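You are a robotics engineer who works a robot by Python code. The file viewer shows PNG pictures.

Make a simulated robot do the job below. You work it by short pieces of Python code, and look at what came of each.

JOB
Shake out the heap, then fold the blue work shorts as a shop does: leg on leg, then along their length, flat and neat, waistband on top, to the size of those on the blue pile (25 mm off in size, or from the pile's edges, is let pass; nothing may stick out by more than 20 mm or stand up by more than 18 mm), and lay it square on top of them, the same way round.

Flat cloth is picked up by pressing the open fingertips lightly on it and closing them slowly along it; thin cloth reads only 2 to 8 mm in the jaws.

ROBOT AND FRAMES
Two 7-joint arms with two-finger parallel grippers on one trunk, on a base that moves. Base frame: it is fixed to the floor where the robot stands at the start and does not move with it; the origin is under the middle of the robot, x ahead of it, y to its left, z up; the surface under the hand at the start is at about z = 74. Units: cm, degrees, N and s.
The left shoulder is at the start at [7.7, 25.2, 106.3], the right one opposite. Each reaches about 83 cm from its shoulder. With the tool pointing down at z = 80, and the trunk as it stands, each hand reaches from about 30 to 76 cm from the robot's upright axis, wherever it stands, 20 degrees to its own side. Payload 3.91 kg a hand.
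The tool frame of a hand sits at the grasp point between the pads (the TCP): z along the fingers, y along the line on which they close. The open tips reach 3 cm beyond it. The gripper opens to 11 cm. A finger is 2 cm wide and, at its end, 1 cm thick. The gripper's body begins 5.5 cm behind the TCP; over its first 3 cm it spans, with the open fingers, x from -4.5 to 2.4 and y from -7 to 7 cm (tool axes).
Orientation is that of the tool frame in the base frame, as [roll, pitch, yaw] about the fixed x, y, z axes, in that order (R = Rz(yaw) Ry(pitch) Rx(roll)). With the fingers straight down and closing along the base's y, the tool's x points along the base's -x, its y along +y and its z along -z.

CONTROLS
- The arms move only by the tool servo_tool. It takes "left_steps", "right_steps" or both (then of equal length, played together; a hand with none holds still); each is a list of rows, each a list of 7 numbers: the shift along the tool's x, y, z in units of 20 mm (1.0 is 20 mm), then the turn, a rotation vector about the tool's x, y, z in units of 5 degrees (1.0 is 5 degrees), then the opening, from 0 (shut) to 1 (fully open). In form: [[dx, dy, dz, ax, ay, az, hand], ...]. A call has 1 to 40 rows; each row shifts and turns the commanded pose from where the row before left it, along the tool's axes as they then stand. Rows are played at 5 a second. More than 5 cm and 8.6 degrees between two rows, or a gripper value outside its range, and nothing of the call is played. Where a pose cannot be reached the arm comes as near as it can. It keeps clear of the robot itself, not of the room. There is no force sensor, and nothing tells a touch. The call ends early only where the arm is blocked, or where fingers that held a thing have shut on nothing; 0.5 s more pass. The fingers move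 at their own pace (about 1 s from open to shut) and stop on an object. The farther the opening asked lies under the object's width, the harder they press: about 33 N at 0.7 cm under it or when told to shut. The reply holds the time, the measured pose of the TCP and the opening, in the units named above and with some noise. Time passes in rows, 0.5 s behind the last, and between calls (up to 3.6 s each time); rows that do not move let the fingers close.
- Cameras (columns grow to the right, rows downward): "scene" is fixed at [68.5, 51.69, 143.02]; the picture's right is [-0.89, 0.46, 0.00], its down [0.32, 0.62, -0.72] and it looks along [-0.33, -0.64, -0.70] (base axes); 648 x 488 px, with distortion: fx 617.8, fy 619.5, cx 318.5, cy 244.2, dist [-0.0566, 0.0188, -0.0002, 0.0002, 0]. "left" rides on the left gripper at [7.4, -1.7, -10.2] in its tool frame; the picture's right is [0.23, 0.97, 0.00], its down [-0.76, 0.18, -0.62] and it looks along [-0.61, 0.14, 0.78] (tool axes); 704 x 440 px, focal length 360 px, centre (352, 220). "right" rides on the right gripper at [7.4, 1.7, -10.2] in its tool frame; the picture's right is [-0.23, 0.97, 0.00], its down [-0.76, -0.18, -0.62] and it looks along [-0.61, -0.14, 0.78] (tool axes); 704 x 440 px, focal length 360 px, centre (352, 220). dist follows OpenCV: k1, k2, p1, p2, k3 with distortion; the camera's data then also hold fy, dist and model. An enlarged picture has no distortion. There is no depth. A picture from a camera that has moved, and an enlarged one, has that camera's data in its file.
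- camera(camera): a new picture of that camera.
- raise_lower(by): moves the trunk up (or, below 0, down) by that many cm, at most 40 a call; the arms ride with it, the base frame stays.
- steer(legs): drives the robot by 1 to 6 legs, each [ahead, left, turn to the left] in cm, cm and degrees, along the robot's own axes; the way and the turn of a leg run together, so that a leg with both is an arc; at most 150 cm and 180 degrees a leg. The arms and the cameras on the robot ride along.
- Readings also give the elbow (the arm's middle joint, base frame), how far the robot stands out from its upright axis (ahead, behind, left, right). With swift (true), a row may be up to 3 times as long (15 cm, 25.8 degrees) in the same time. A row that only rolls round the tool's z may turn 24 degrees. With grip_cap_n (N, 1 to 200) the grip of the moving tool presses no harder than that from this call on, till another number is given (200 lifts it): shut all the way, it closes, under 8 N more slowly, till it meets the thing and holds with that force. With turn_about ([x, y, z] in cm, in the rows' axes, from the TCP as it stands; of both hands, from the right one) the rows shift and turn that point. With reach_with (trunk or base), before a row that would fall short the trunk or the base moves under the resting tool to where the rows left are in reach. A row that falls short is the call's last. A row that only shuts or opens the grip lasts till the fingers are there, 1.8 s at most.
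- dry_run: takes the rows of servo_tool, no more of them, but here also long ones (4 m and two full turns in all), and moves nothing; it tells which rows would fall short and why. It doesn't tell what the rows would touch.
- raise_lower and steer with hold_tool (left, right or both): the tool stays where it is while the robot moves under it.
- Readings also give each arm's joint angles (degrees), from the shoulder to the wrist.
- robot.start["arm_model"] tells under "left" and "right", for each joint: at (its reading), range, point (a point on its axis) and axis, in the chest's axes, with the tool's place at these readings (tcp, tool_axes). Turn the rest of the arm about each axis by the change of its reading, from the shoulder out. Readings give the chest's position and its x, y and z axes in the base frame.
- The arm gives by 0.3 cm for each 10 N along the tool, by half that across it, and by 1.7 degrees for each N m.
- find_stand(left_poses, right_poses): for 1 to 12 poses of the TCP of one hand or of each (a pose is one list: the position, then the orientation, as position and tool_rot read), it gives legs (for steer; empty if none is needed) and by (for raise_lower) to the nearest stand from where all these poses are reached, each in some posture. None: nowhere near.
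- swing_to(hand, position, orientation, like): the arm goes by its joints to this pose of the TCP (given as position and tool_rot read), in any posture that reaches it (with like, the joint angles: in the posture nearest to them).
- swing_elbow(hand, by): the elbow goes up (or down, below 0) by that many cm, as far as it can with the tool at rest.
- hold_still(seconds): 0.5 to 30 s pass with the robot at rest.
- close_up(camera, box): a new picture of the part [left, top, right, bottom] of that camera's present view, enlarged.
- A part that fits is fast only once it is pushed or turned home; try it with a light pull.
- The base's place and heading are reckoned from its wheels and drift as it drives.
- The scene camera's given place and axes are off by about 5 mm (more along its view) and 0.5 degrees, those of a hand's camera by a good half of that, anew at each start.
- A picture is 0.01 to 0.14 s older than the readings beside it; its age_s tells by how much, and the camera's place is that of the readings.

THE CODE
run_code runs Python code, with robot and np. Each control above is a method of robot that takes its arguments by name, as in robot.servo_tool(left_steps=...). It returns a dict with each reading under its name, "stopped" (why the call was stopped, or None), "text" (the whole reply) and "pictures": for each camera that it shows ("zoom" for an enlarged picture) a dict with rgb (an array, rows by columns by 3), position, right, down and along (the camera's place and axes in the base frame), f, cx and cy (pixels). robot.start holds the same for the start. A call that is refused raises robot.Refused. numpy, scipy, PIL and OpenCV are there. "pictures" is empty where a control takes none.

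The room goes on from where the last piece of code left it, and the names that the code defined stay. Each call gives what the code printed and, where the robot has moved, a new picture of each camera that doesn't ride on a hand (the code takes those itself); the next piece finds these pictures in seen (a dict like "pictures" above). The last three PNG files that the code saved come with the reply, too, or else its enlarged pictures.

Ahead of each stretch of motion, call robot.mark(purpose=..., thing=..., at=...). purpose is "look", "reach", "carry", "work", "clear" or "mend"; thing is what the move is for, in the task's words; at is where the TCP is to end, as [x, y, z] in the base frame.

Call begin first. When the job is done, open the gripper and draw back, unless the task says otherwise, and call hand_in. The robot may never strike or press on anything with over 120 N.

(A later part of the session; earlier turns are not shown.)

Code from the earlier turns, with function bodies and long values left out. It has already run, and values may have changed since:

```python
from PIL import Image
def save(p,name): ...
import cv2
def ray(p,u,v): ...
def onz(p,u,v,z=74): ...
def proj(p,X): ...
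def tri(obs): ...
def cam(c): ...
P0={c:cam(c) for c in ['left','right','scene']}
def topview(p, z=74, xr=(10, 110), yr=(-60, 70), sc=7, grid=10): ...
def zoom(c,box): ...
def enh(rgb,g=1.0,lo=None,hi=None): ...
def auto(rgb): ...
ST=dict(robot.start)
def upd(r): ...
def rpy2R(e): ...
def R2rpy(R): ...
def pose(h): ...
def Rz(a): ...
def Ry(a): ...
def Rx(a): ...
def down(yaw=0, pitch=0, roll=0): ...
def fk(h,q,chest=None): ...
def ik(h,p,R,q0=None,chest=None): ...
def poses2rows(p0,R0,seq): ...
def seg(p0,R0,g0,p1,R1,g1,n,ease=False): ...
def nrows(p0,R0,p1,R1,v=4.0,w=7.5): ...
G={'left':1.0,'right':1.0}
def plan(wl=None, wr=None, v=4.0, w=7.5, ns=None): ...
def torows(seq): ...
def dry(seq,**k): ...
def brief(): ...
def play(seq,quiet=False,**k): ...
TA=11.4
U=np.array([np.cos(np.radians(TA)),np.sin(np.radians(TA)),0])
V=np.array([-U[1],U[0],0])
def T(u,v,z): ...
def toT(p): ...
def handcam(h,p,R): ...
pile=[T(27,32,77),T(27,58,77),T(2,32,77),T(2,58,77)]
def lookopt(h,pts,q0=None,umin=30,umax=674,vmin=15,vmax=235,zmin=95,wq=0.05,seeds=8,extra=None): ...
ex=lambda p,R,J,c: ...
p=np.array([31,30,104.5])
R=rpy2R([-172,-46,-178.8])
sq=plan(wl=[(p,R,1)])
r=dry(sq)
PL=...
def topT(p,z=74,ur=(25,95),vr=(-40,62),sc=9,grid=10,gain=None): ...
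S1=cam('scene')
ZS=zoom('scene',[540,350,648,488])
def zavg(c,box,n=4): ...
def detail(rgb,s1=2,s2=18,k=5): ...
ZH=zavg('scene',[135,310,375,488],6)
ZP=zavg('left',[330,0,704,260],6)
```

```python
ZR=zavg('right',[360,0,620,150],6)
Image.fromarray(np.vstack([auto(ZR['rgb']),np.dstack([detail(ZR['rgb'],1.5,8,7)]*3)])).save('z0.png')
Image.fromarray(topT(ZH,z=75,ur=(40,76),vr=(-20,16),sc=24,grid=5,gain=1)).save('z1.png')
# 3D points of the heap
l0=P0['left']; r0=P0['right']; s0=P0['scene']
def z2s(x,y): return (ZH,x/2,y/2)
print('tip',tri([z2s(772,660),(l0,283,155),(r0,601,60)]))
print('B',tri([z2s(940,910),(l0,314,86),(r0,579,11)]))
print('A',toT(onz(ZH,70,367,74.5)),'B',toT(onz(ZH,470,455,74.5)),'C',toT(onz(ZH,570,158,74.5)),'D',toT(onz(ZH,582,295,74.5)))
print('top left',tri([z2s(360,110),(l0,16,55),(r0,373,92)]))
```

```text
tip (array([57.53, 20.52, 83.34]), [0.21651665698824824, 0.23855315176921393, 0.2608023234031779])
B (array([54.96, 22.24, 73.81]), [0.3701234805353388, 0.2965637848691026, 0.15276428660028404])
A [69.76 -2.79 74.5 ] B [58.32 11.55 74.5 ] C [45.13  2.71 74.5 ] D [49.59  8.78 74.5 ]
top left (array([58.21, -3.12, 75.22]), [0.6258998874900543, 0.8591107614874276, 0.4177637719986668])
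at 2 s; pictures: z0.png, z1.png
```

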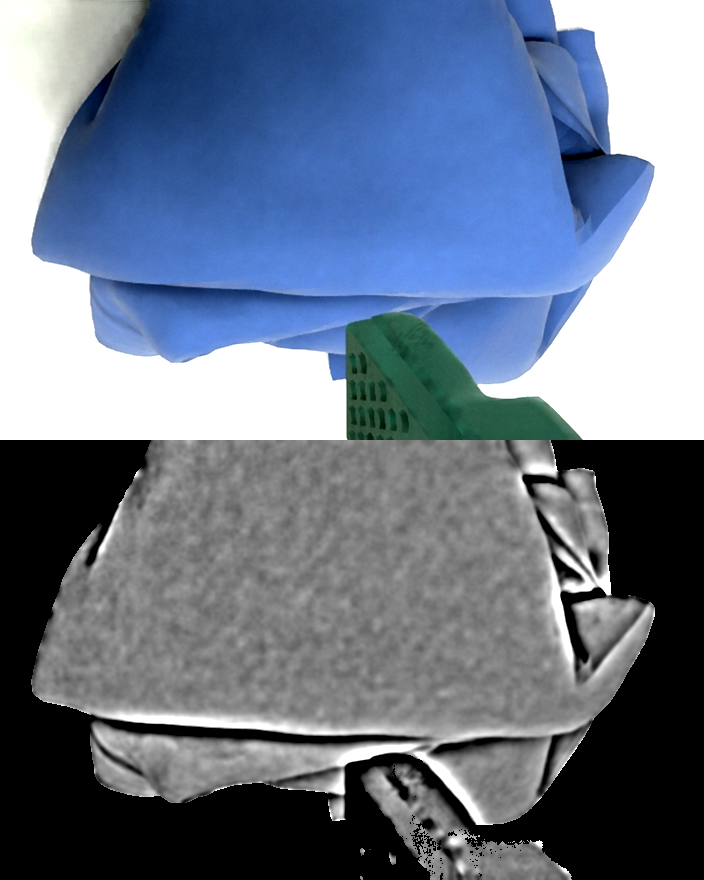

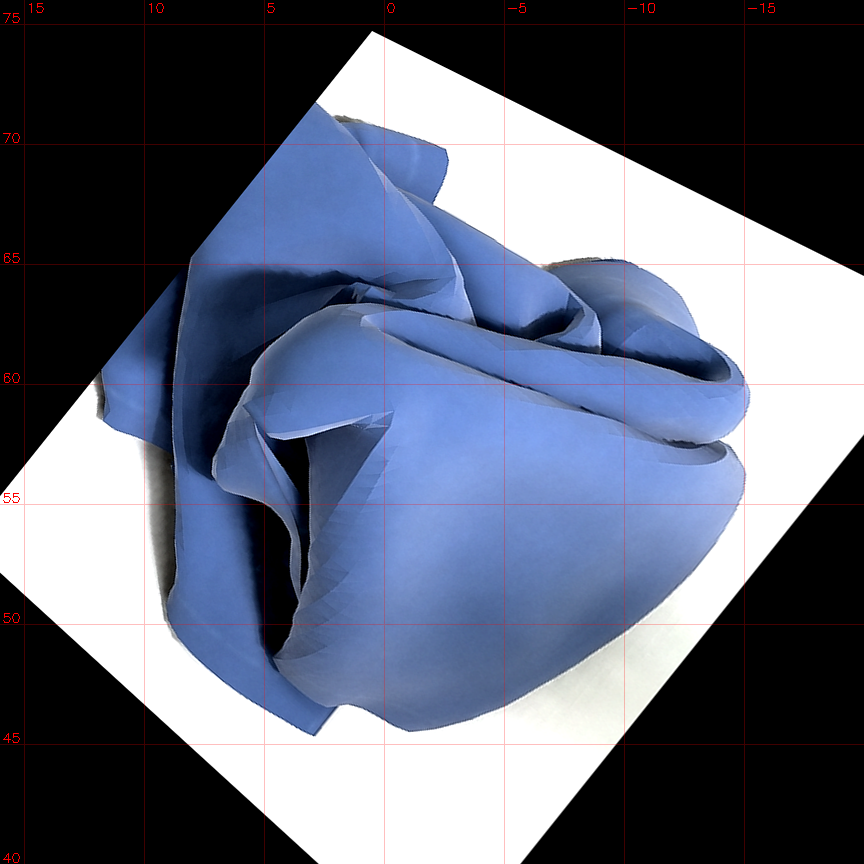

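```python
p=T(47,17,96);R=down(5,-15,-8)
print(ik('left',p,R)[:2], proj(handcam('left',p,R),[T(45,10,76),T(70,10,76),T(45,-15,76),T(66,-15,76),T(55,8,82)]))
sq=plan(wl=[(p,R,0.6)])
r=dry(sq)
if 'every row' in r['text']:
    robot.mark(purpose='reach',thing='heap of blue work shorts',at=p.tolist())
    play(sq)
    L1=cam('left'); save(L1,'left.png')
```

```text
(array([ 142.17,   58.18, -100.84,  112.47,  118.94,  -92.58,   60.2 ]), np.float64(0.00033355110984407613)) [[290.29  92.49]
 [271.89 327.21]
 [  3.08  45.94]
 [ 46.86 258.95]
 [238.3  222.54]]
every row is in reach
left [42.81, 25.99, 95.89] [-172.0, -15.0, -175.1] open 6.63 q [140.9, 58.2, -99.5, 112.3, 118.4, -93.1, 60.3] elbow [26.8, 51.9, 112.19]
right [49.64, -3.26, 111.19] [-179.8, -0.4, 179.6] open 10.99 q [153.6, 13.4, -92.8, 79.2, -60.3, 100.2, -111.8] elbow [36.01, -30.01, 123.4]
t 3.4 chest [5.99, 0.02, 107.37] base [-0.1, -0.34, 0.0] stopped None
at 3 s; pictures: scene, left.png
```

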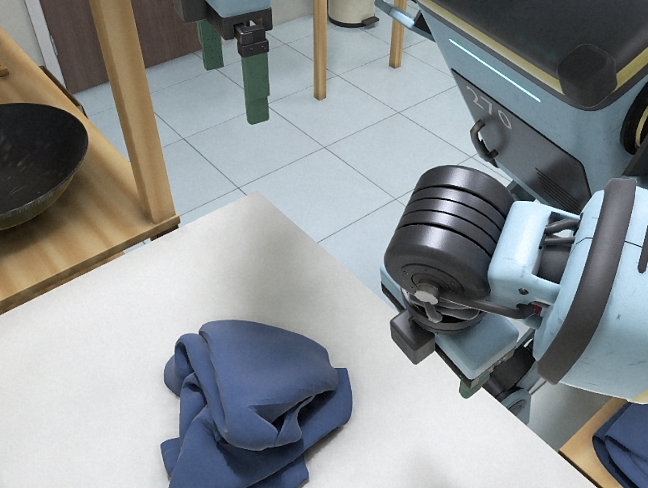

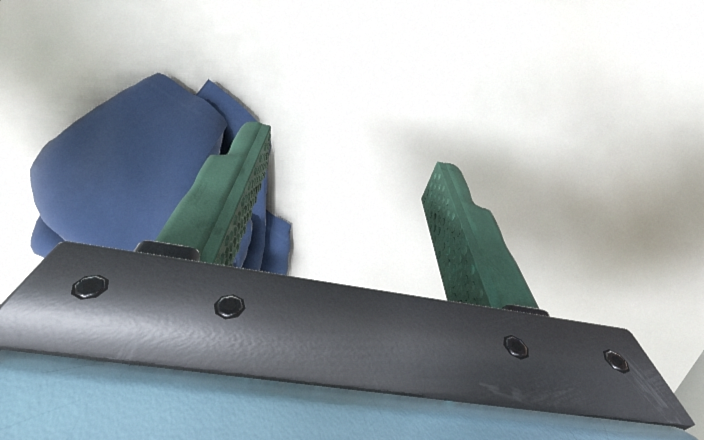

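```python
ZL=zavg('left',[90,55,310,195],6)
Image.fromarray(np.vstack([auto(ZL['rgb']),np.dstack([detail(ZL['rgb'],1.5,8,7)]*3)])).save('z0.png')
print(toT(tri([z2s(1141,316),(L1,209,79)])[0]))
for a,b in [((1035,218),(160,73)),((1085,432),(228,118)),((1090,325),(197,94))]:
    X,e=tri([z2s(*a),(L1,*b)]); print(toT(X),e)
```

```text
[45.22  2.65 74.77]
[45.39 -1.42 74.93] [0.401310333590294, 0.40131033359029583]
[48.34  4.27 74.58] [0.15411960665028426, 0.15411960665029148]
[46.57  2.07 75.31] [0.4318668429768918, 0.43186684297689254]
at 3 s; pictures: z0.png
```

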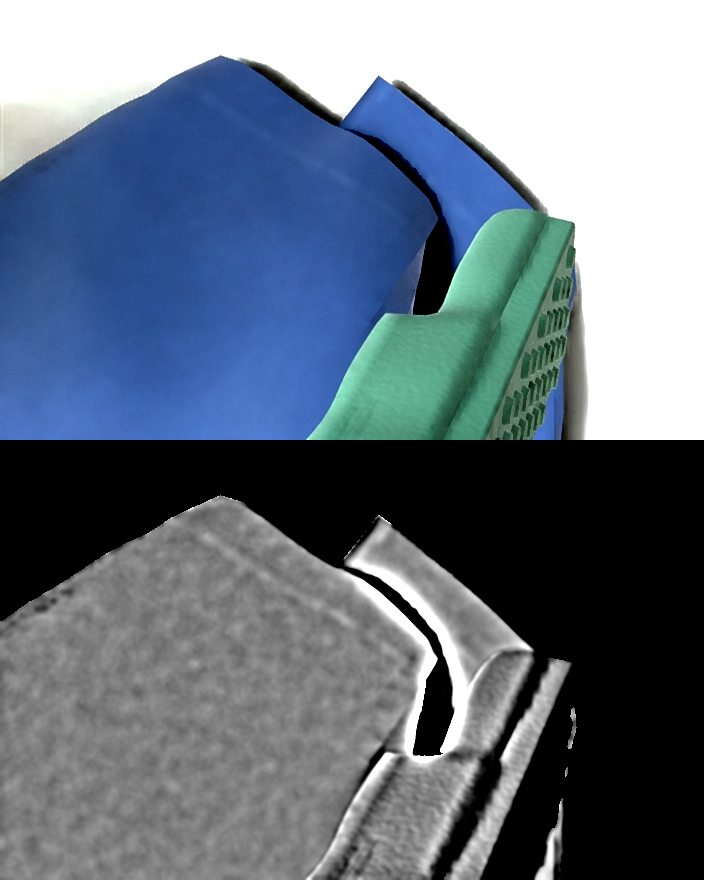

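```python
for a,b in [((177,216),(196,87)),((155,222),(205,120))]:
    X,e=tri([(s0,*a),(r0,*b)]); print(X,toT(X),e)
X,e=tri([(s0,256,192),(r0,140,0)]); print(toT(onz(s0,256,192)))
for tgt in [(T(49.5,-3.5,77),down(TA)),(T(52,-10,125),down(TA,40)),(T(52,-10,135),down(TA,70,30))]:
    q,e,J=ik('right',*tgt); print(q,e,toT(J[3]),toT(J[5]))
sq=plan(wr=[(T(49.5,-3.5,88),down(TA),0.5),(T(49.5,-3.5,77),None,None)])
r=dry(sq)
```

```text
[ 53.49 -25.23  75.56] [ 47.45 -35.31  75.56] [1.369487056478189, 1.3694870564781991]
[ 57.45 -26.13  75.27] [ 51.15 -36.97  75.27] [0.9403517328209415, 0.9403517328209477]
[ 33.42 -35.38  74.  ]
[ 123.5    -1.27 -110.16   79.21  -84.71   70.45 -112.07] 0.00044794335900414213 [ 35.82 -29.28 106.03] [49.49 -3.49 96.  ]
[ 166.99   12.56  -89.76   81.33  -82.41   85.37 -119.96] 0.00021092359890248383 [ 24.74 -35.06 129.66] [ 39.78  -9.99 139.55]
[ 159.39   27.04  -76.3    92.13  -94.32   55.09 -130.24] 0.00067313582765941 [ 23.83 -43.27 125.59] [ 36.53 -19.49 140.63]
every row is in reach
at 3 s; pictures: scene
```

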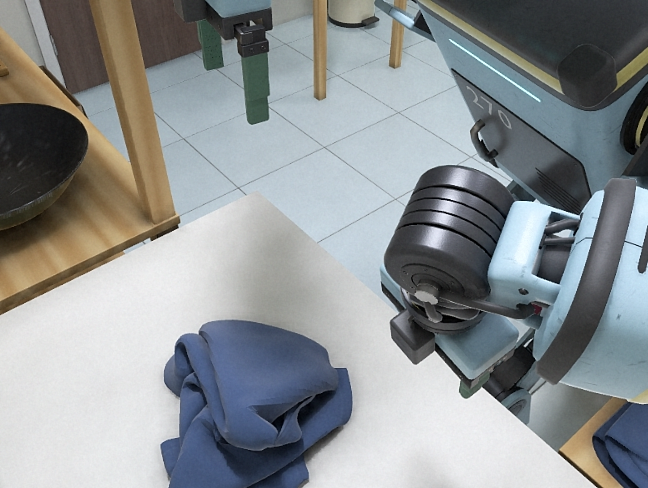

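```python
robot.mark(purpose='reach',thing='hem corner on top of the heap',at=T(49.5,-3.5,77).tolist())
play(plan(wr=[(T(49.5,-3.5,89),down(TA),0.55)]))
R1=cam('right'); save(R1,'right.png')
print(proj(R1,[T(45.4,-1.4,74.9),T(49.5,-3.5,75)]))
```

```text
left [42.75, 25.99, 95.97] [-172.0, -15.0, -175.0] open 6.63 q [140.7, 58.3, -99.6, 112.4, 118.4, -92.9, 60.3] elbow [26.82, 52.01, 112.41]
right [49.19, 6.38, 89.02] [-179.8, 0.0, -168.5] open 6.04 q [134.3, 0.8, -102.7, 82.1, -76.0, 79.7, -112.8] elbow [40.39, -22.7, 112.89]
t 5.2 chest [5.95, 0.02, 107.54] base [-0.1, -0.34, 0.0] stopped None
[[371.04   0.12]
 [351.81  79.26]]
at 5 s; pictures: scene, right.png
```

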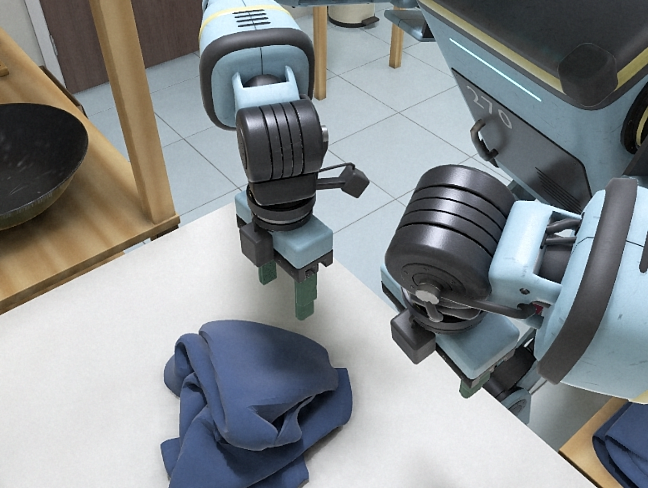

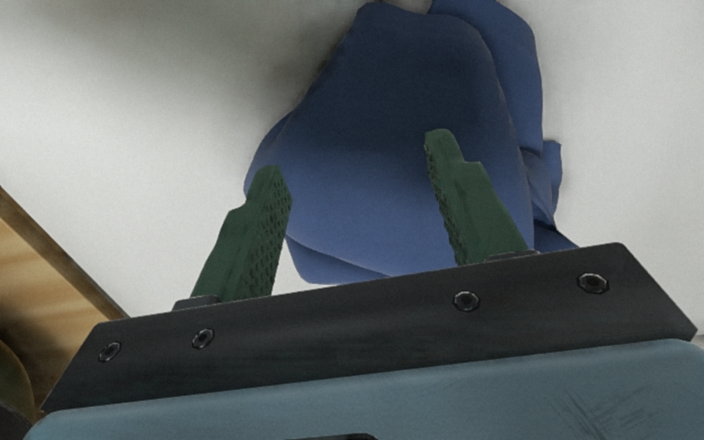

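```python
play(plan(wr=[(T(49,-3.2,79.5),down(TA),0.55),(T(49,-3.2,77.1),None,None)],ns=[0,2]))
print(toT(ST['right_position']))
R2=cam('right'); L2=cam('left'); save(R2,'right.png'); save(L2,'left.png')
```

```text
left [42.73, 25.98, 95.94] [-172.0, -15.0, -175.0] open 6.63 q [140.8, 58.3, -99.5, 112.4, 118.4, -93.0, 60.3] elbow [26.78, 52.0, 112.3]
right [48.73, 6.64, 77.3] [179.6, 0.3, -168.6] open 6.04 q [124.2, -1.4, -110.6, 80.3, -84.4, 69.6, -111.0] elbow [40.9, -21.6, 106.51]
t 6.6 chest [5.93, 0.02, 107.41] base [-0.11, -0.34, 0.0] stopped None
[49.08 -3.12 77.3 ]
at 7 s; pictures: scene, right.png, left.png
```

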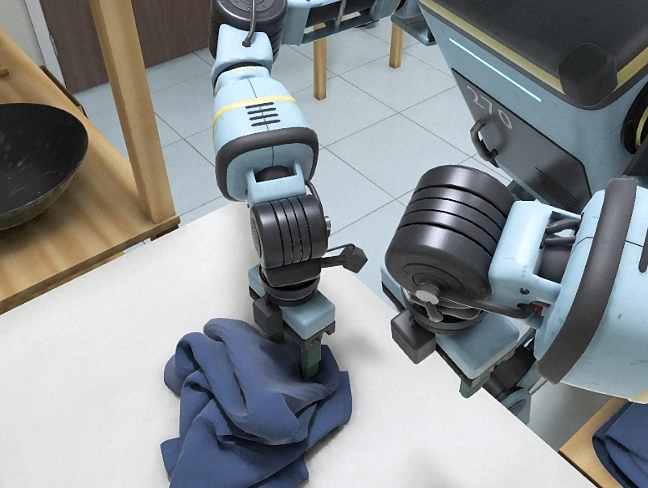

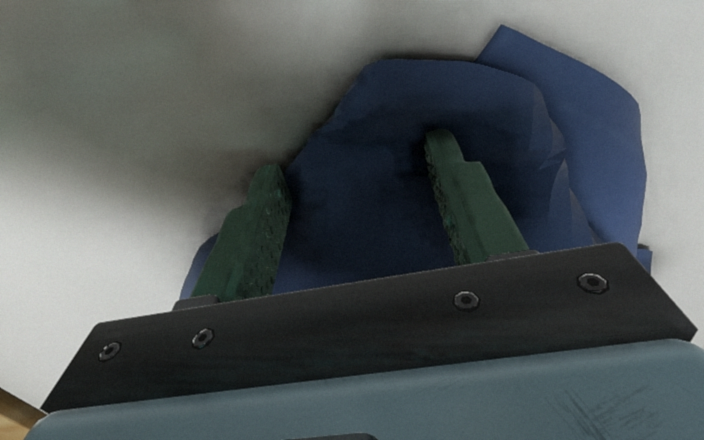

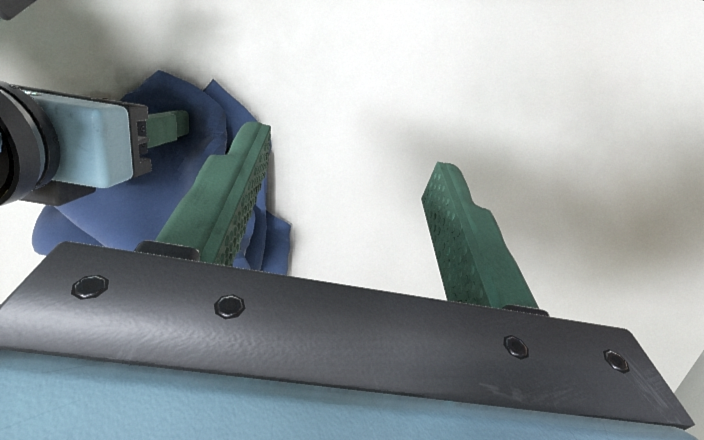

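```python
def rows_close(h,n=8,g1=0.0,hold=2):
    g0=G[h]; return [[0,0,0,0,0,0,float(g0+(g1-g0)*(i+1)/n)] for i in range(n)]+[[0,0,0,0,0,0,float(g1)]]*hold
r=upd(robot.servo_tool(right_steps=rows_close('right',7,hold=1))); G['right']=0; brief()
R3=cam('right'); save(R3,'right.png')
if ST['right_opening']>0.1:
    robot.mark(purpose='work',thing='shake out the heap',at=T(50,-6,100).tolist())
    play(plan(wr=[(T(50,-6,100),down(TA),0)],v=3))
    R4=cam('right'); save(R4,'right2.png'); L3=cam('left'); save(L3,'left.png')
```

```text
left [42.75, 25.97, 95.93] [-172.0, -15.0, -175.0] open 6.63 q [140.8, 58.3, -99.5, 112.4, 118.4, -93.0, 60.3] elbow [26.78, 52.0, 112.3]
right [48.71, 6.66, 77.39] [179.3, 0.3, -168.6] open 2.48 q [124.2, -1.2, -110.4, 80.6, -84.4, 69.5, -111.0] elbow [40.89, -21.7, 106.49]
t 9.5 chest [5.95, 0.01, 107.4] base [-0.1, -0.34, 0.0] stopped stopped in row 4 (right hand): the held thing left the tool; the commanded pose is now the measured one
left [42.77, 25.97, 95.92] [-172.0, -15.0, -175.0] open 6.63 q [140.9, 58.3, -99.5, 112.4, 118.5, -93.1, 60.3] elbow [26.79, 52.01, 112.21]
right [50.27, 3.97, 99.93] [-179.8, -0.3, -168.5] open 0.76 q [143.0, 4.1, -96.0, 78.9, -68.6, 90.3, -117.9] elbow [38.99, -24.61, 117.89]
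t 11.6 chest [5.99, 0.01, 107.36] base [-0.11, -0.34, 0.0] stopped None
at 12 s; pictures: scene, right.png, right2.png, left.png
```

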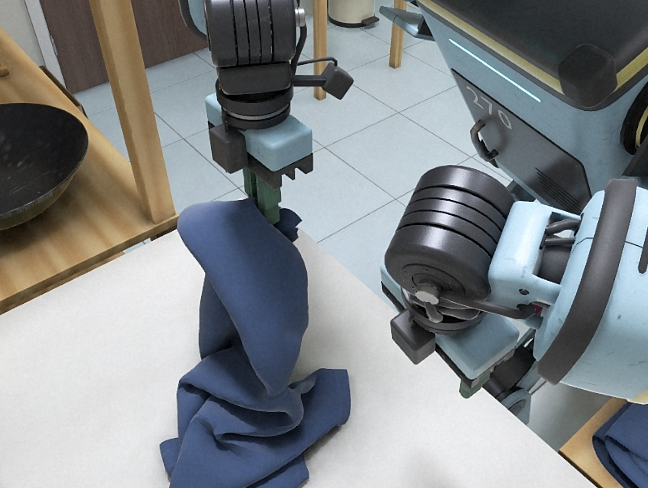

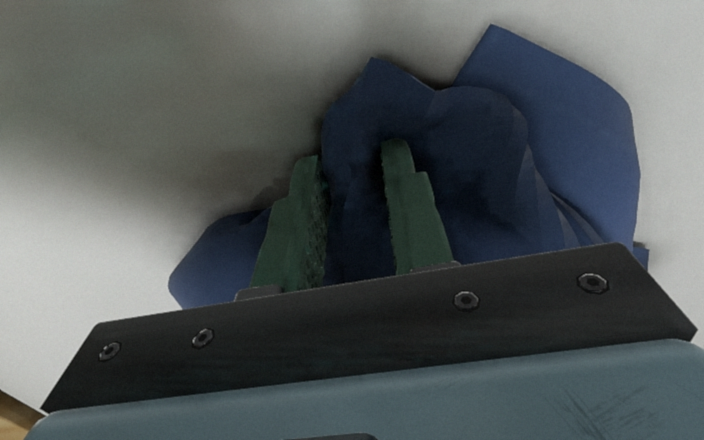

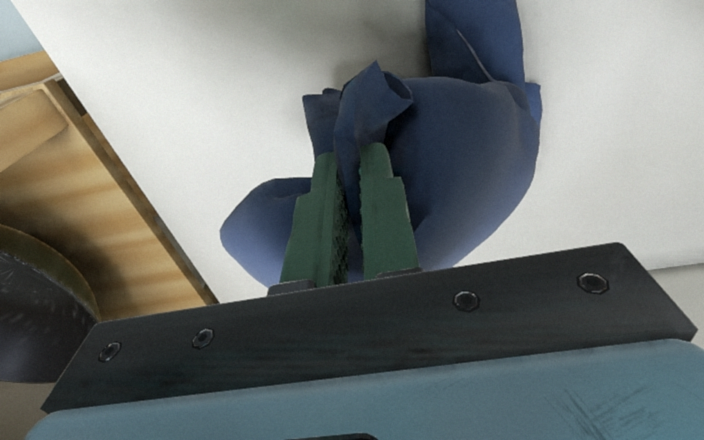

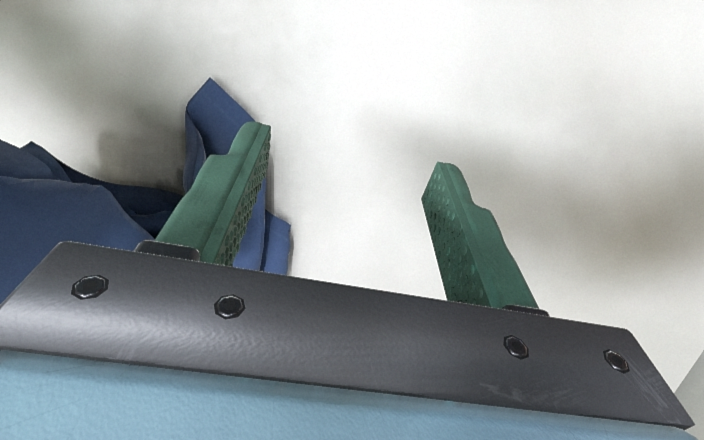

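```python
tg=(T(54,-12,132),down(TA,45),0)
q,e,J=ik('right',*tg[:2]); print(q,e,toT(J[3]))
sq=plan(wr=[tg],v=3.5)
r=dry(sq)
if 'every row' in r['text']:
    robot.mark(purpose='work',thing='shake out the heap',at=tg[0].tolist())
    play(sq)
    R4=cam('right'); save(R4,'right.png'); L3=cam('left'); save(L3,'left.png')
```

```text
[ 168.     10.15  -85.09   68.17  -86.44   88.46 -129.93] 0.0002934249130431944 [ 24.54 -33.62 130.33]
right hand would fall short: row 7, 8, 9, 10 (row 7: the arm would meet the robot's body; short by 3.1 cm and 4.0 degrees; another posture of the arm reaches the last pose; with reach_with the robot looks for a place from which the rows are in reach)
at 13 s; pictures: scene
```

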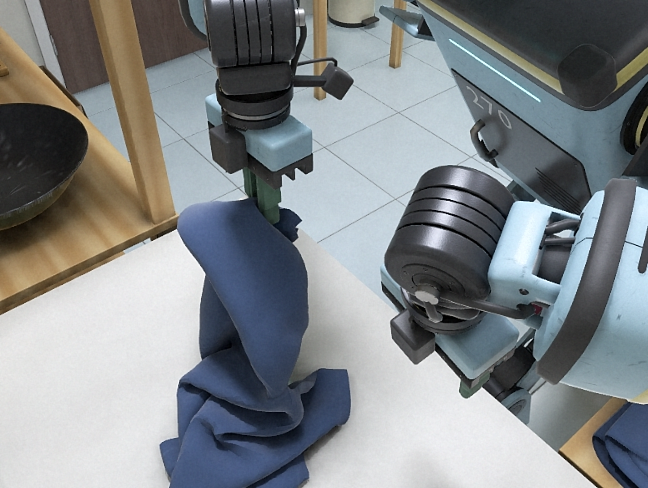

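```python
for tg in [(T(54,-12,130),down(TA,20),0),(T(56,-12,130),down(TA,30,20),0),(T(56,-12,132),down(TA+30,45),0),(T(56,-12,132),down(TA+45,60),0),(T(58,-14,132),down(TA,45),0),(T(56,-12,132),down(TA,20,45),0)]:
    q,e,J=ik('right',*tg[:2]); print(q,round(e,2),toT(J[3]))
    r=dry(plan(wr=[tg],v=3.5))
```

```text
[ 167.63   -4.52  -90.66   34.97  -69.45  106.63 -147.48] 0.0 [ 26.34 -25.28 129.73]
every row is in reach
[ 161.26    9.62  -81.41   53.8   -68.18   87.71 -142.94] 0.0 [ 27.1  -33.85 127.62]
every row is in reach
[ 161.37   13.9   -79.24   62.83  -75.     79.88 -162.96] 0.0 [ 26.28 -36.23 127.57]
every row is in reach
[ 142.02   17.64  -52.67   75.41  -89.89   76.25 -170.  ] 0.48 [ 30.31 -39.78 119.  ]
every row is in reach
[ 168.      7.97  -91.01   58.84  -83.33   83.77 -137.55] 0.0 [ 25.07 -32.43 130.17]
every row is in reach
[ 154.6     8.78  -70.85   40.66  -53.7    89.84 -149.16] 0.0 [ 29.16 -33.9  124.97]
every row is in reach
at 13 s; pictures: scene
```

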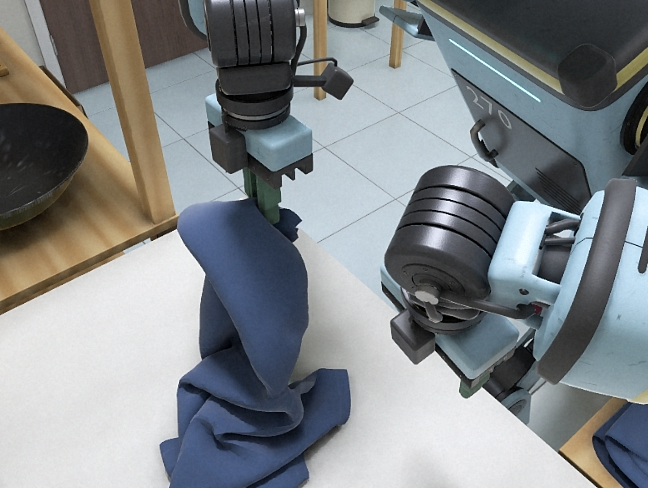

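```python
tg=(T(56,-12,130),down(TA,25,22),0)
sq=plan(wr=[tg],v=3.5)
r=dry(sq)
if 'every row' in r['text']:
    robot.mark(purpose='work',thing='shake out the heap',at=tg[0].tolist())
    play(sq)
    R4=cam('right'); save(R4,'right.png'); L3=cam('left'); save(L3,'left.png')
```

```text
every row is in reach
left [42.76, 25.99, 95.89] [-172.0, -15.1, -175.0] open 6.63 q [140.7, 58.3, -99.6, 112.4, 118.3, -92.9, 60.3] elbow [26.8, 51.99, 112.31]
right [57.12, -0.75, 129.99] [158.3, 24.9, -168.5] open 0.76 q [159.9, 7.1, -78.9, 47.5, -66.7, 92.7, -144.6] elbow [33.7, -26.4, 127.39]
t 14.9 chest [5.99, 0.02, 107.5] base [-0.11, -0.34, 0.0] stopped None
at 15 s; pictures: scene, right.png, left.png
```

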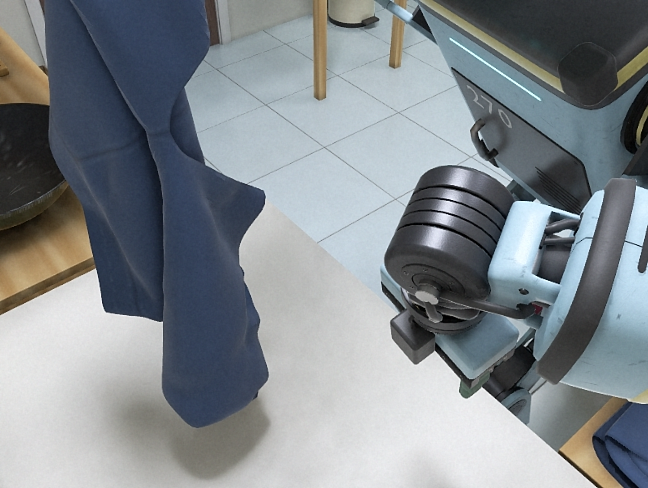

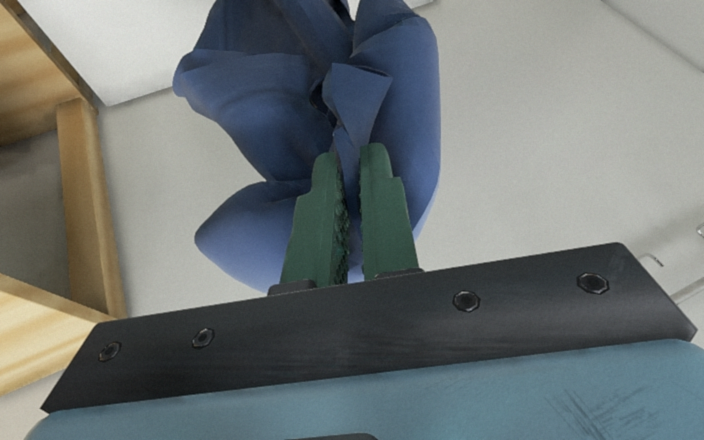

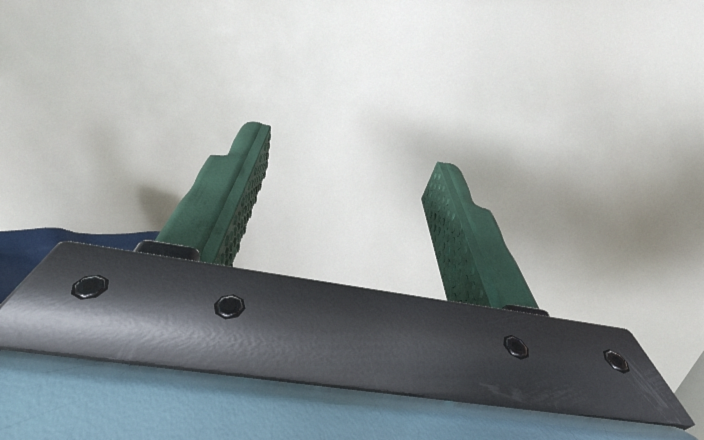

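```python
def pair(z,k=7): return np.hstack([auto(z['rgb']),np.dstack([detail(z['rgb'],1.5,8,k)]*3)])
Za=zavg('scene',[20,0,310,220],5); Zb=zavg('scene',[40,215,330,435],5); Zc=zavg('right',[160,0,460,190],5)
for i,z in enumerate([Za,Zb,Zc]): Image.fromarray(pair(z)).save(f'z{i}.png')
```

```text
at 20 s; pictures: z0.png, z1.png, z2.png
```

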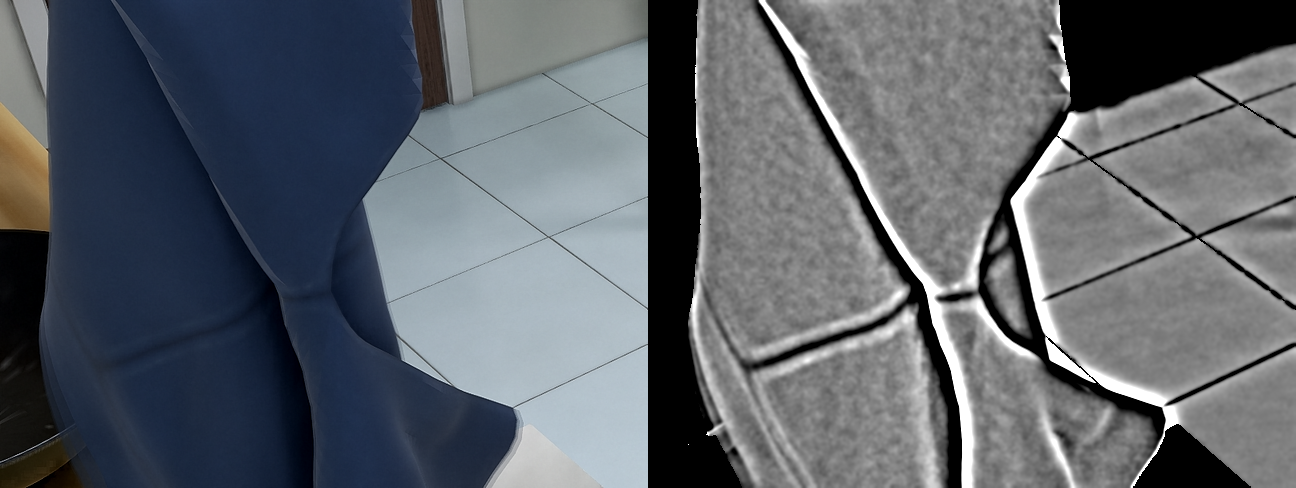

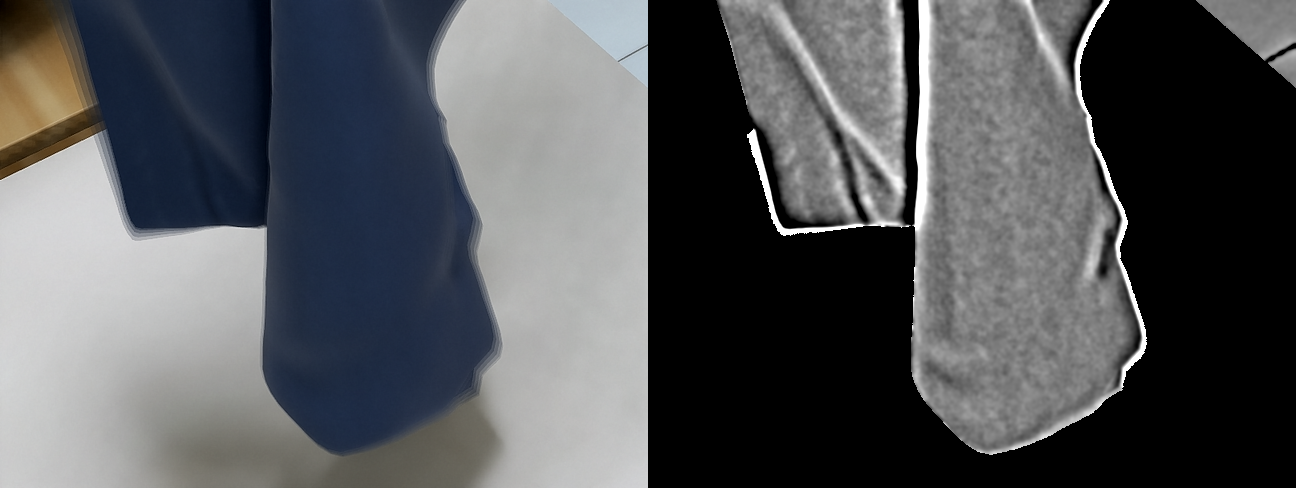

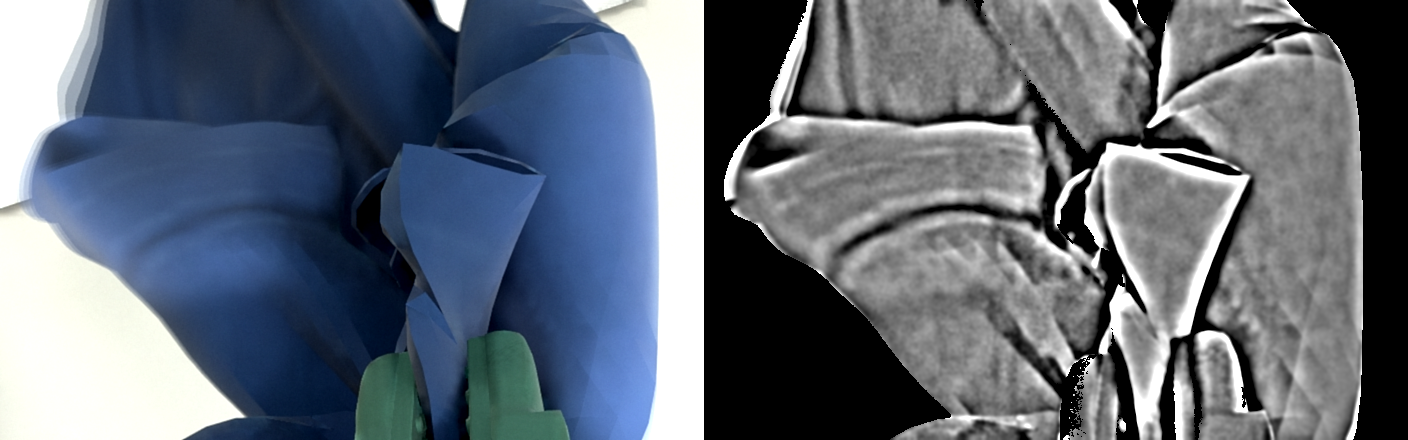

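```python
wl=[(T(43,26,100),down(TA-20,-12,-8),0.6),(T(41,36,104),down(TA-45,-8,-10),0.6),(None,None,None)]
wr=[(T(56,-20,128),down(TA,22,22),0),(T(54,2,106),down(TA,18,30),0),(T(52,23,85),down(TA,15,40),0)]
for h,W in [('left',wl[:2]),('right',wr)]:
    q=None
    for p,R,g in W:
        q,e,J=ik(h,p,R,q); print(h,q,round(e,2),toT(J[3]),toT(J[5]))
print(proj(handcam('left',*wl[1][:2]),[T(u,v,75) for u in(42,75) for v in (-20,25)]))
sq=plan(wl=wl,wr=wr,v=3.5)
r=dry(sq)
```

```text
left [ 146.52   73.37  -95.47  120.    119.47 -105.66   43.57] 0.0 [ 29.82  51.37 111.29] [ 47.58  27.15 118.41]
left [ 168.     83.89 -111.9   118.03  117.12 -113.      7.25] 3.38 [ 24.09  54.32 110.19] [ 45.81  35.11 120.76]
right [ 156.98   16.3   -79.1    51.5   -65.75   95.92 -148.98] 0.0 [ 27.31 -37.83 125.63] [ 49.39 -27.11 144.34]
right [ 138.61    7.28  -85.22   82.04  -76.72   64.35 -119.29] 0.0 [ 33.62 -33.74 116.15] [ 48.91  -7.5  121.65]
right [ 110.82  -21.    -90.02   59.57  -97.98   45.43 -117.43] 0.71 [ 34.29 -17.58 100.56] [47.86 10.1  98.98]
[[ 80.88 273.2 ]
 [309.01 143.89]
 [211.77 399.71]
 [428.82 335.15]]
left hand would fall short: row 12, 13 (row 12: joint 1, 6 at its end (1 is at the shoulder); short by 1.4 cm and 3.0 degrees; another posture of the arm reaches the last pose; with reach_with the robot looks for a place from which the rows are in reach)
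right hand would fall short: row 20, 21, 22 (row 20: the arm would meet the robot's body; short by 1.1 cm and 0.0 degrees; no clear posture reaches the last pose from here; it does with the base 7.1 cm ahead and 7.1 to the left; it does with the tool turned by [28.0, 6.0, 8.0] degrees about the base axes; with reach_with the robot looks for a place from which the rows are in reach)
at 23 s; pictures: scene
```

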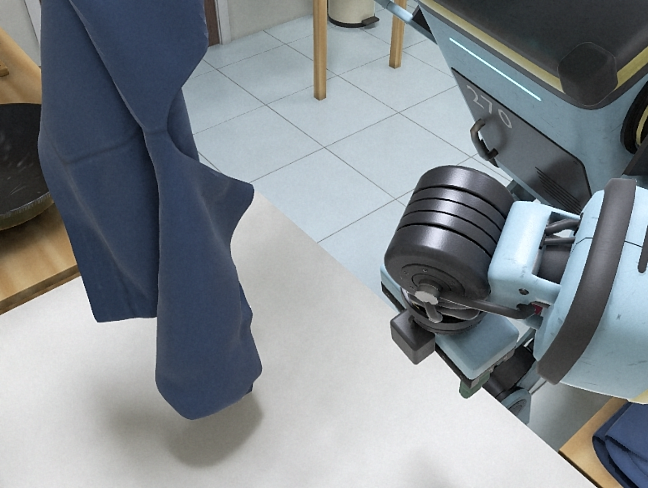

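```python
def hray(p,u,v):
    o,d=ray(p,u,v); return toT(o)[:2],toT(d)[:2]/np.linalg.norm(d[:2])
for p,uv in [(l0,(650,297)),(l0,(700,365)),(R4,(610,5)),(R4,(700,68))]:
    o,d=hray(p,*uv); print(o,d,[(u,round(o[1]+(u-o[0])*d[1]/d[0],1)) for u in (88,89,90,92)])
for p,R in [(T(48,36,100),down(TA,-10,-10)),(T(50,36,100),down(TA,-10,0)),(T(48,34,100),down(TA-15,-10,0)),(T(52,36,104),down(TA-15,-10,-10))]:
    q,e,J=ik('left',p,R); print(q,round(e,2),toT(J[3]),toT(J[5]))
for R in [down(TA,15,55),down(TA+20,25,50),down(TA+20,15,60)]:
  for p in [T(54,20,86),T(52,18,88)]:
    wr=[(T(56,-21,128),down(TA,22,22),0),(p,R,0)]
    q,e,J=ik('right',p,R); print(q,round(e,2),toT(J[3]),toT(J[5])); dry(plan(wr=wr,v=3.5))
```

```text
[46.73 14.22] [0.68 0.74] [(88, np.float64(59.3)), (89, np.float64(60.4)), (90, np.float64(61.5)), (92, np.float64(63.7))]
[46.73 14.22] [0.68 0.73] [(88, np.float64(58.7)), (89, np.float64(59.7)), (90, np.float64(60.8)), (92, np.float64(63.0))]
[ 45.01 -14.26] [0.52 0.86] [(88, np.float64(56.9)), (89, np.float64(58.6)), (90, np.float64(60.2)), (92, np.float64(63.5))]
[ 45.01 -14.26] [0.52 0.86] [(88, np.float64(56.8)), (89, np.float64(58.5)), (90, np.float64(60.1)), (92, np.float64(63.4))]
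[ 146.48   82.46  -95.86  105.35  112.8  -108.47   40.67] 0.0 [ 25.63  53.81 109.18] [ 51.24  39.3  118.43]
[ 147.58   76.53  -98.56  103.27  106.35 -112.05   41.04] 0.0 [ 28.38  52.31 110.6 ] [ 53.29  36.   118.71]
[ 147.57   76.51  -97.59  109.77  107.04 -112.62   32.45] 0.0 [ 28.37  52.31 110.65] [ 51.18  33.15 118.71]
[ 155.82   72.21 -104.86   92.2   114.42 -113.     22.2 ] 0.0 [ 29.57  51.19 112.97] [ 55.99  38.34 122.43]
[ 108.63  -13.84  -89.83   60.52  -78.14   33.84 -138.52] 0.0 [ 34.82 -21.61  99.07] [51.17  4.44 96.54]
every row is in reach
[ 111.35   -7.91  -90.5    72.14  -83.75   32.92 -128.31] 0.0 [ 35.38 -25.12 100.33] [49.17  2.44 98.53]
every row is in reach
[  98.28  -20.18  -67.34   49.55  -89.36   56.11 -170.  ] 0.15 [ 32.94 -17.97  95.26] [53.97  4.55 97.13]
right hand would fall short: row 20 (row 20: the arm would meet the robot's body; short by 1.6 cm and 1.0 degrees; no clear posture reaches the last pose from here; it does with the base 7.1 cm ahead and 7.1 to the left; it does with the tool turned by [9.0, -6.0, -10.0] degrees about the base axes; with reach_with the robot looks for a place from which the rows are in reach)
[ 108.6   -11.24  -84.28   62.76  -72.46   45.55 -163.61] 0.0 [ 35.04 -23.14  99.23] [52.12  2.56 99.08]
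every row is in reach
[  95.67  -21.    -61.25   46.09  -83.33   62.76 -170.  ] 2.06 [ 32.46 -17.56  94.31] [55.28  3.16 95.98]
right hand would fall short: row 19, 20 (row 19: the arm would meet the robot's body; short by 0.7 cm and 1.0 degrees; no clear posture reaches the last pose from here; it does with the base 10.0 cm ahead and 0.0 to the left; it does with the tool turned by [7.0, -5.0, -13.0] degrees about the base axes; with reach_with the robot looks for a place from which the rows are in reach)
[  98.07  -17.03  -65.37   50.84  -76.27   62.61 -170.  ] 0.01 [ 33.26 -19.79  94.94] [55.3   1.7  97.19]
every row is in reach
at 23 s; pictures: scene
```

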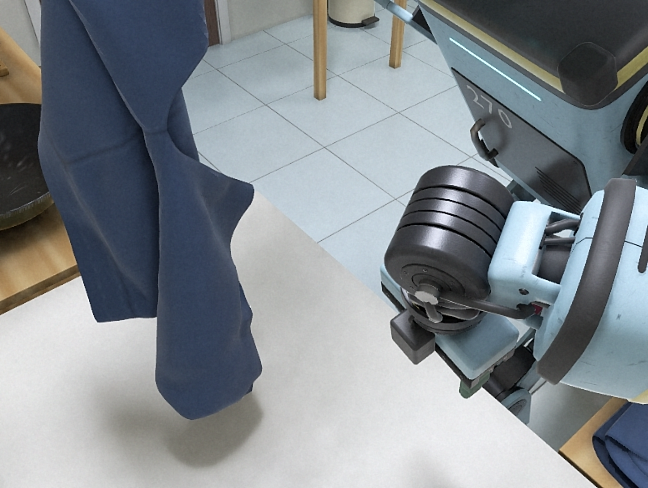

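```python
wl=[(T(47,22,98),down(TA-10,-13,-6),0.6),(T(47,30,101),down(TA-15,-12,-3),0.6),(None,None,None)]
wr=[(T(56,-19,127),down(TA,22,14),0),(T(55,3,106),down(TA,18,36),0),(T(54,20,87),down(TA,15,55),0)]
for h,W in [('left',wl[:2]),('right',wr)]:
    q=None
    for p,R,g in W:
        q,e,J=ik(h,p,R,q); print(h,q,round(e,2),toT(J[3]),toT(J[5]))
sq=plan(wl=wl,wr=wr,v=3.0,ns=[4,0,0])
r=dry(sq)
if 'every row' in r['text'] and 'short' not in r['text']:
    robot.mark(purpose='work',thing='shake out the heap: spread the shorts to free the waistband',at=wr[-1][0].tolist())
    play(sq)
    R5=cam('right'); save(R5,'right.png'); L5=cam('left'); save(L5,'left.png')
```

```text
left [143.86  64.42 -98.67 113.26 116.93 -99.8   52.94] 0.0 [ 33.88  48.21 112.33] [ 51.53  23.22 116.41]
left [ 147.96   72.58  -97.12  110.93  113.78 -111.26   39.27] 0.0 [ 30.07  51.15 111.68] [ 51.06  29.94 119.56]
right [ 158.8    14.    -82.71   53.21  -69.19   97.05 -146.42] 0.0 [ 27.27 -36.44 126.46] [ 49.09 -23.59 144.1 ]
right [ 135.75    7.14  -83.65   79.95  -75.18   60.48 -123.14] 0.0 [ 34.06 -33.75 114.62] [ 50.24  -8.16 120.62]
right [ 108.77  -13.68  -88.09   61.2   -80.03   35.26 -137.07] 0.0 [ 34.87 -21.71  99.23] [51.17  4.44 97.54]
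every row is in reach
left [40.17, 38.69, 101.03] [-177.0, -11.6, 176.3] open 6.63 q [148.6, 72.7, -97.7, 111.1, 113.7, -111.0, 39.1] elbow [19.31, 56.11, 111.71]
right [49.26, 30.63, 87.16] [124.6, 15.4, -168.8] open 0.73 q [108.4, -14.5, -87.3, 59.7, -80.1, 35.4, -138.2] elbow [38.31, -13.99, 99.11]
t 27.9 chest [5.99, 0.01, 107.48] base [-0.1, -0.34, 0.0] stopped None
at 28 s; pictures: scene, right.png, left.png
```

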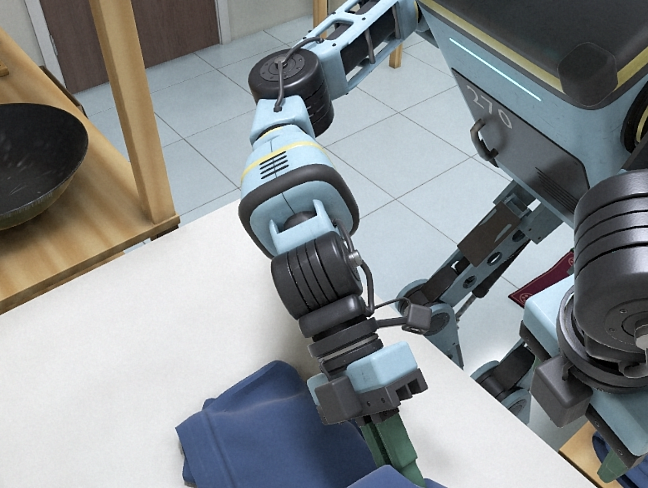

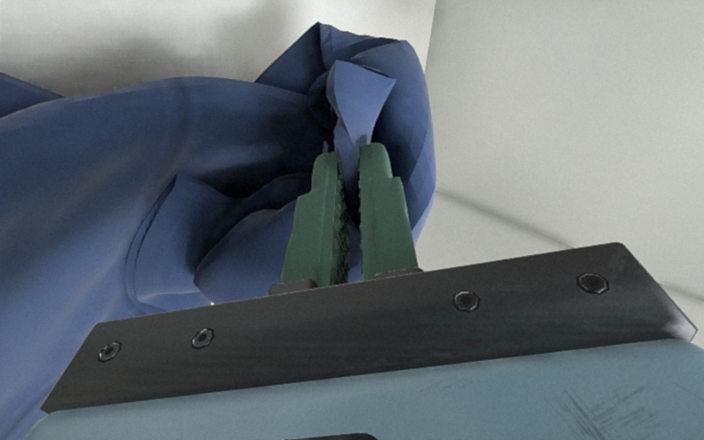

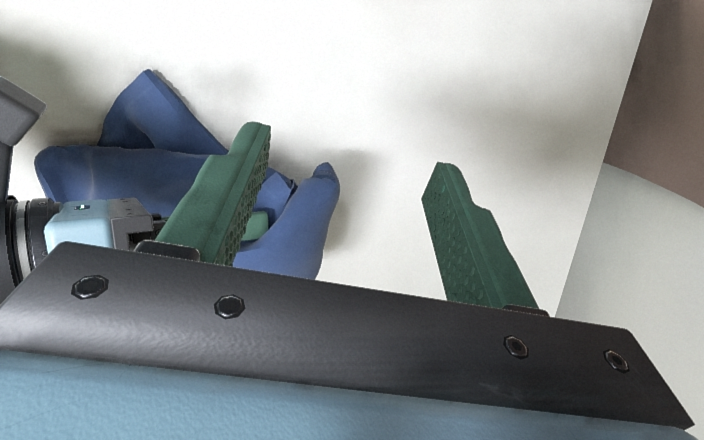

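```python
Za=zavg('scene',[160,320,384,488],4); Zc=zavg('right',[0,20,450,330],4)
Image.fromarray(pair(Za)).save('z0.png'); Image.fromarray(pair(Zc)).save('z1.png')
S5=cam('scene')
print(toT(onz(S5,176,428,75)),toT(onz(S5,190,487,75)),toT(onz(S5,280,360,75)))
for uv in [(178,175),(135,290),(197,270),(212,303)]: print(uv,toT(onz(R5,*uv,76)),toT(onz(R5,*uv,80)))
```

```text
[67.22 -3.32 75.  ] [69.68  4.18 75.  ] [51.4  -3.51 75.  ]
(178, 175) [57.94 20.06 76.  ] [54.83 18.29 80.  ]
(135, 290) [62.75 15.02 76.  ] [58.46 14.49 80.  ]
(197, 270) [64.97 18.48 76.  ] [60.13 17.1  80.  ]
(212, 303) [68.93 18.26 76.  ] [63.11 16.93 80.  ]
at 28 s; pictures: z0.png, z1.png
```

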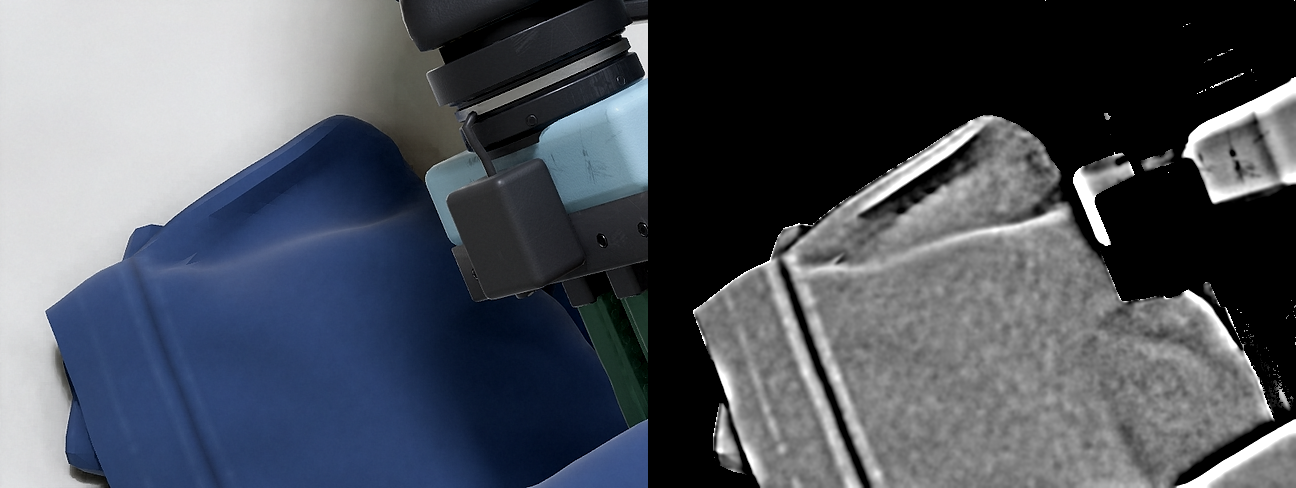

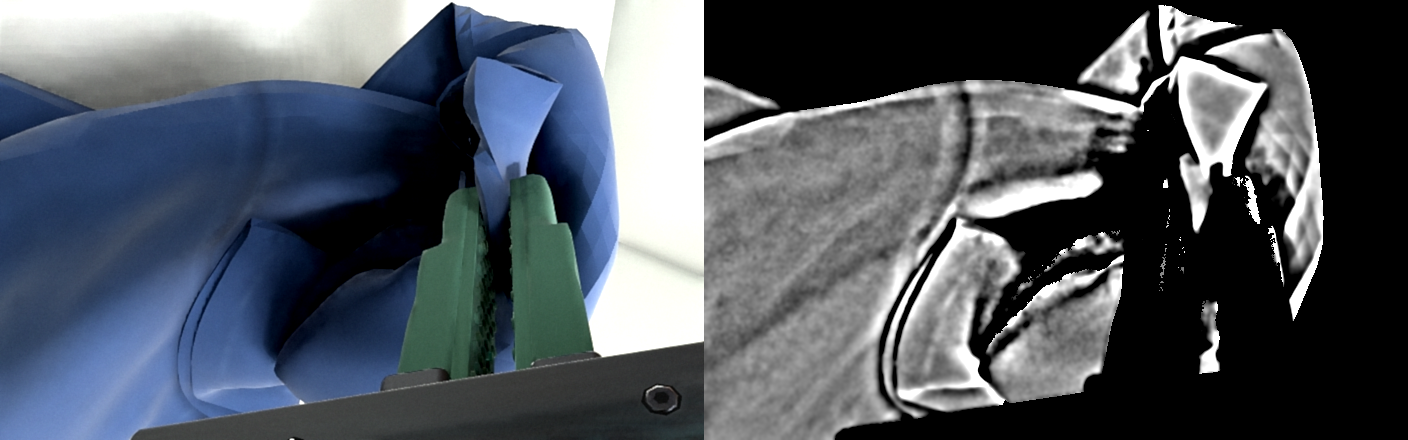

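```python
for p,R in [(T(44,19,84),down(TA,10,52)),(T(45,18,84),down(TA,10,50)),(T(45,18,85),down(TA+10,10,55))]:
    q,e,J=ik('right',p,R); print(q,round(e,2),toT(J[3]),toT(J[5])); dry(plan(wr=[(p,R,0)],v=3))
```

```text
[ 105.52   -6.3   -91.87   86.2  -105.46   36.26 -103.9 ] 0.0 [ 34.59 -25.91  96.96] [41.96  4.03 95.52]
every row is in reach
[ 108.11   -5.76  -93.28   85.42 -102.23   36.4  -104.96] 0.0 [ 34.96 -26.3   98.3 ] [42.88  3.45 96.03]
every row is in reach
[ 106.46   -5.49  -90.59   79.89  -79.36   36.99 -134.45] 0.0 [ 34.75 -26.41  97.51] [45.83  2.35 95.74]
every row is in reach
at 28 s; pictures: scene
```

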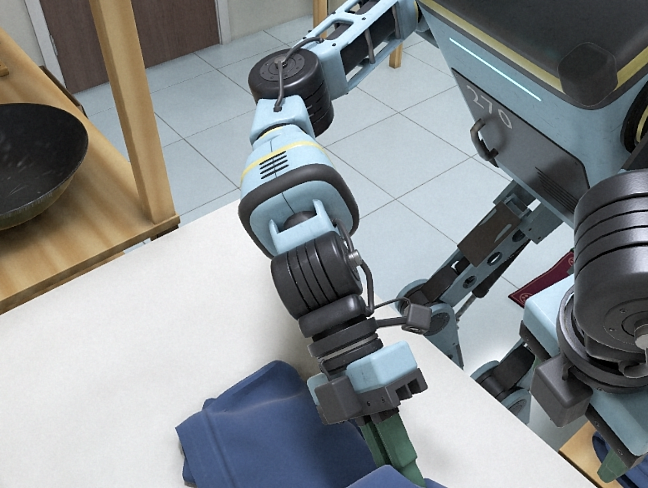

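```python
robot.mark(purpose='work',thing='shake out the heap: lay the held leg aside',at=T(43,20,84).tolist())
play(plan(wr=[(T(43,20,84),down(TA,10,52),0)],v=3),quiet=True)
R6=cam('right'); save(R6,'right0.png')
robot.mark(purpose='clear',thing='hem of the shorts',at=T(55,-4,102).tolist())
play(plan(wr=[(None,None,0.5),(T(43,13,91),down(TA,8,42),0.55),(T(55,-4,102),down(TA,0,10),0.55)],v=4,ns=[3,0,0]))
R7=cam('right'); save(R7,'right.png'); L7=cam('left'); save(L7,'left.png')
```

```text
left [40.17, 38.68, 101.03] [-177.0, -11.7, 176.3] open 6.63 q [148.7, 72.6, -97.6, 111.0, 113.8, -111.1, 39.2] elbow [19.31, 56.11, 111.71]
right [54.68, 6.98, 102.02] [170.0, -0.3, -168.7] open 6.11 q [141.4, 0.0, -94.1, 63.2, -64.7, 87.3, -127.8] elbow [39.22, -22.21, 117.13]
t 33.2 chest [5.99, 0.01, 107.36] base [-0.11, -0.34, 0.0] stopped None
at 33 s; pictures: scene, right0.png, right.png, left.png
```

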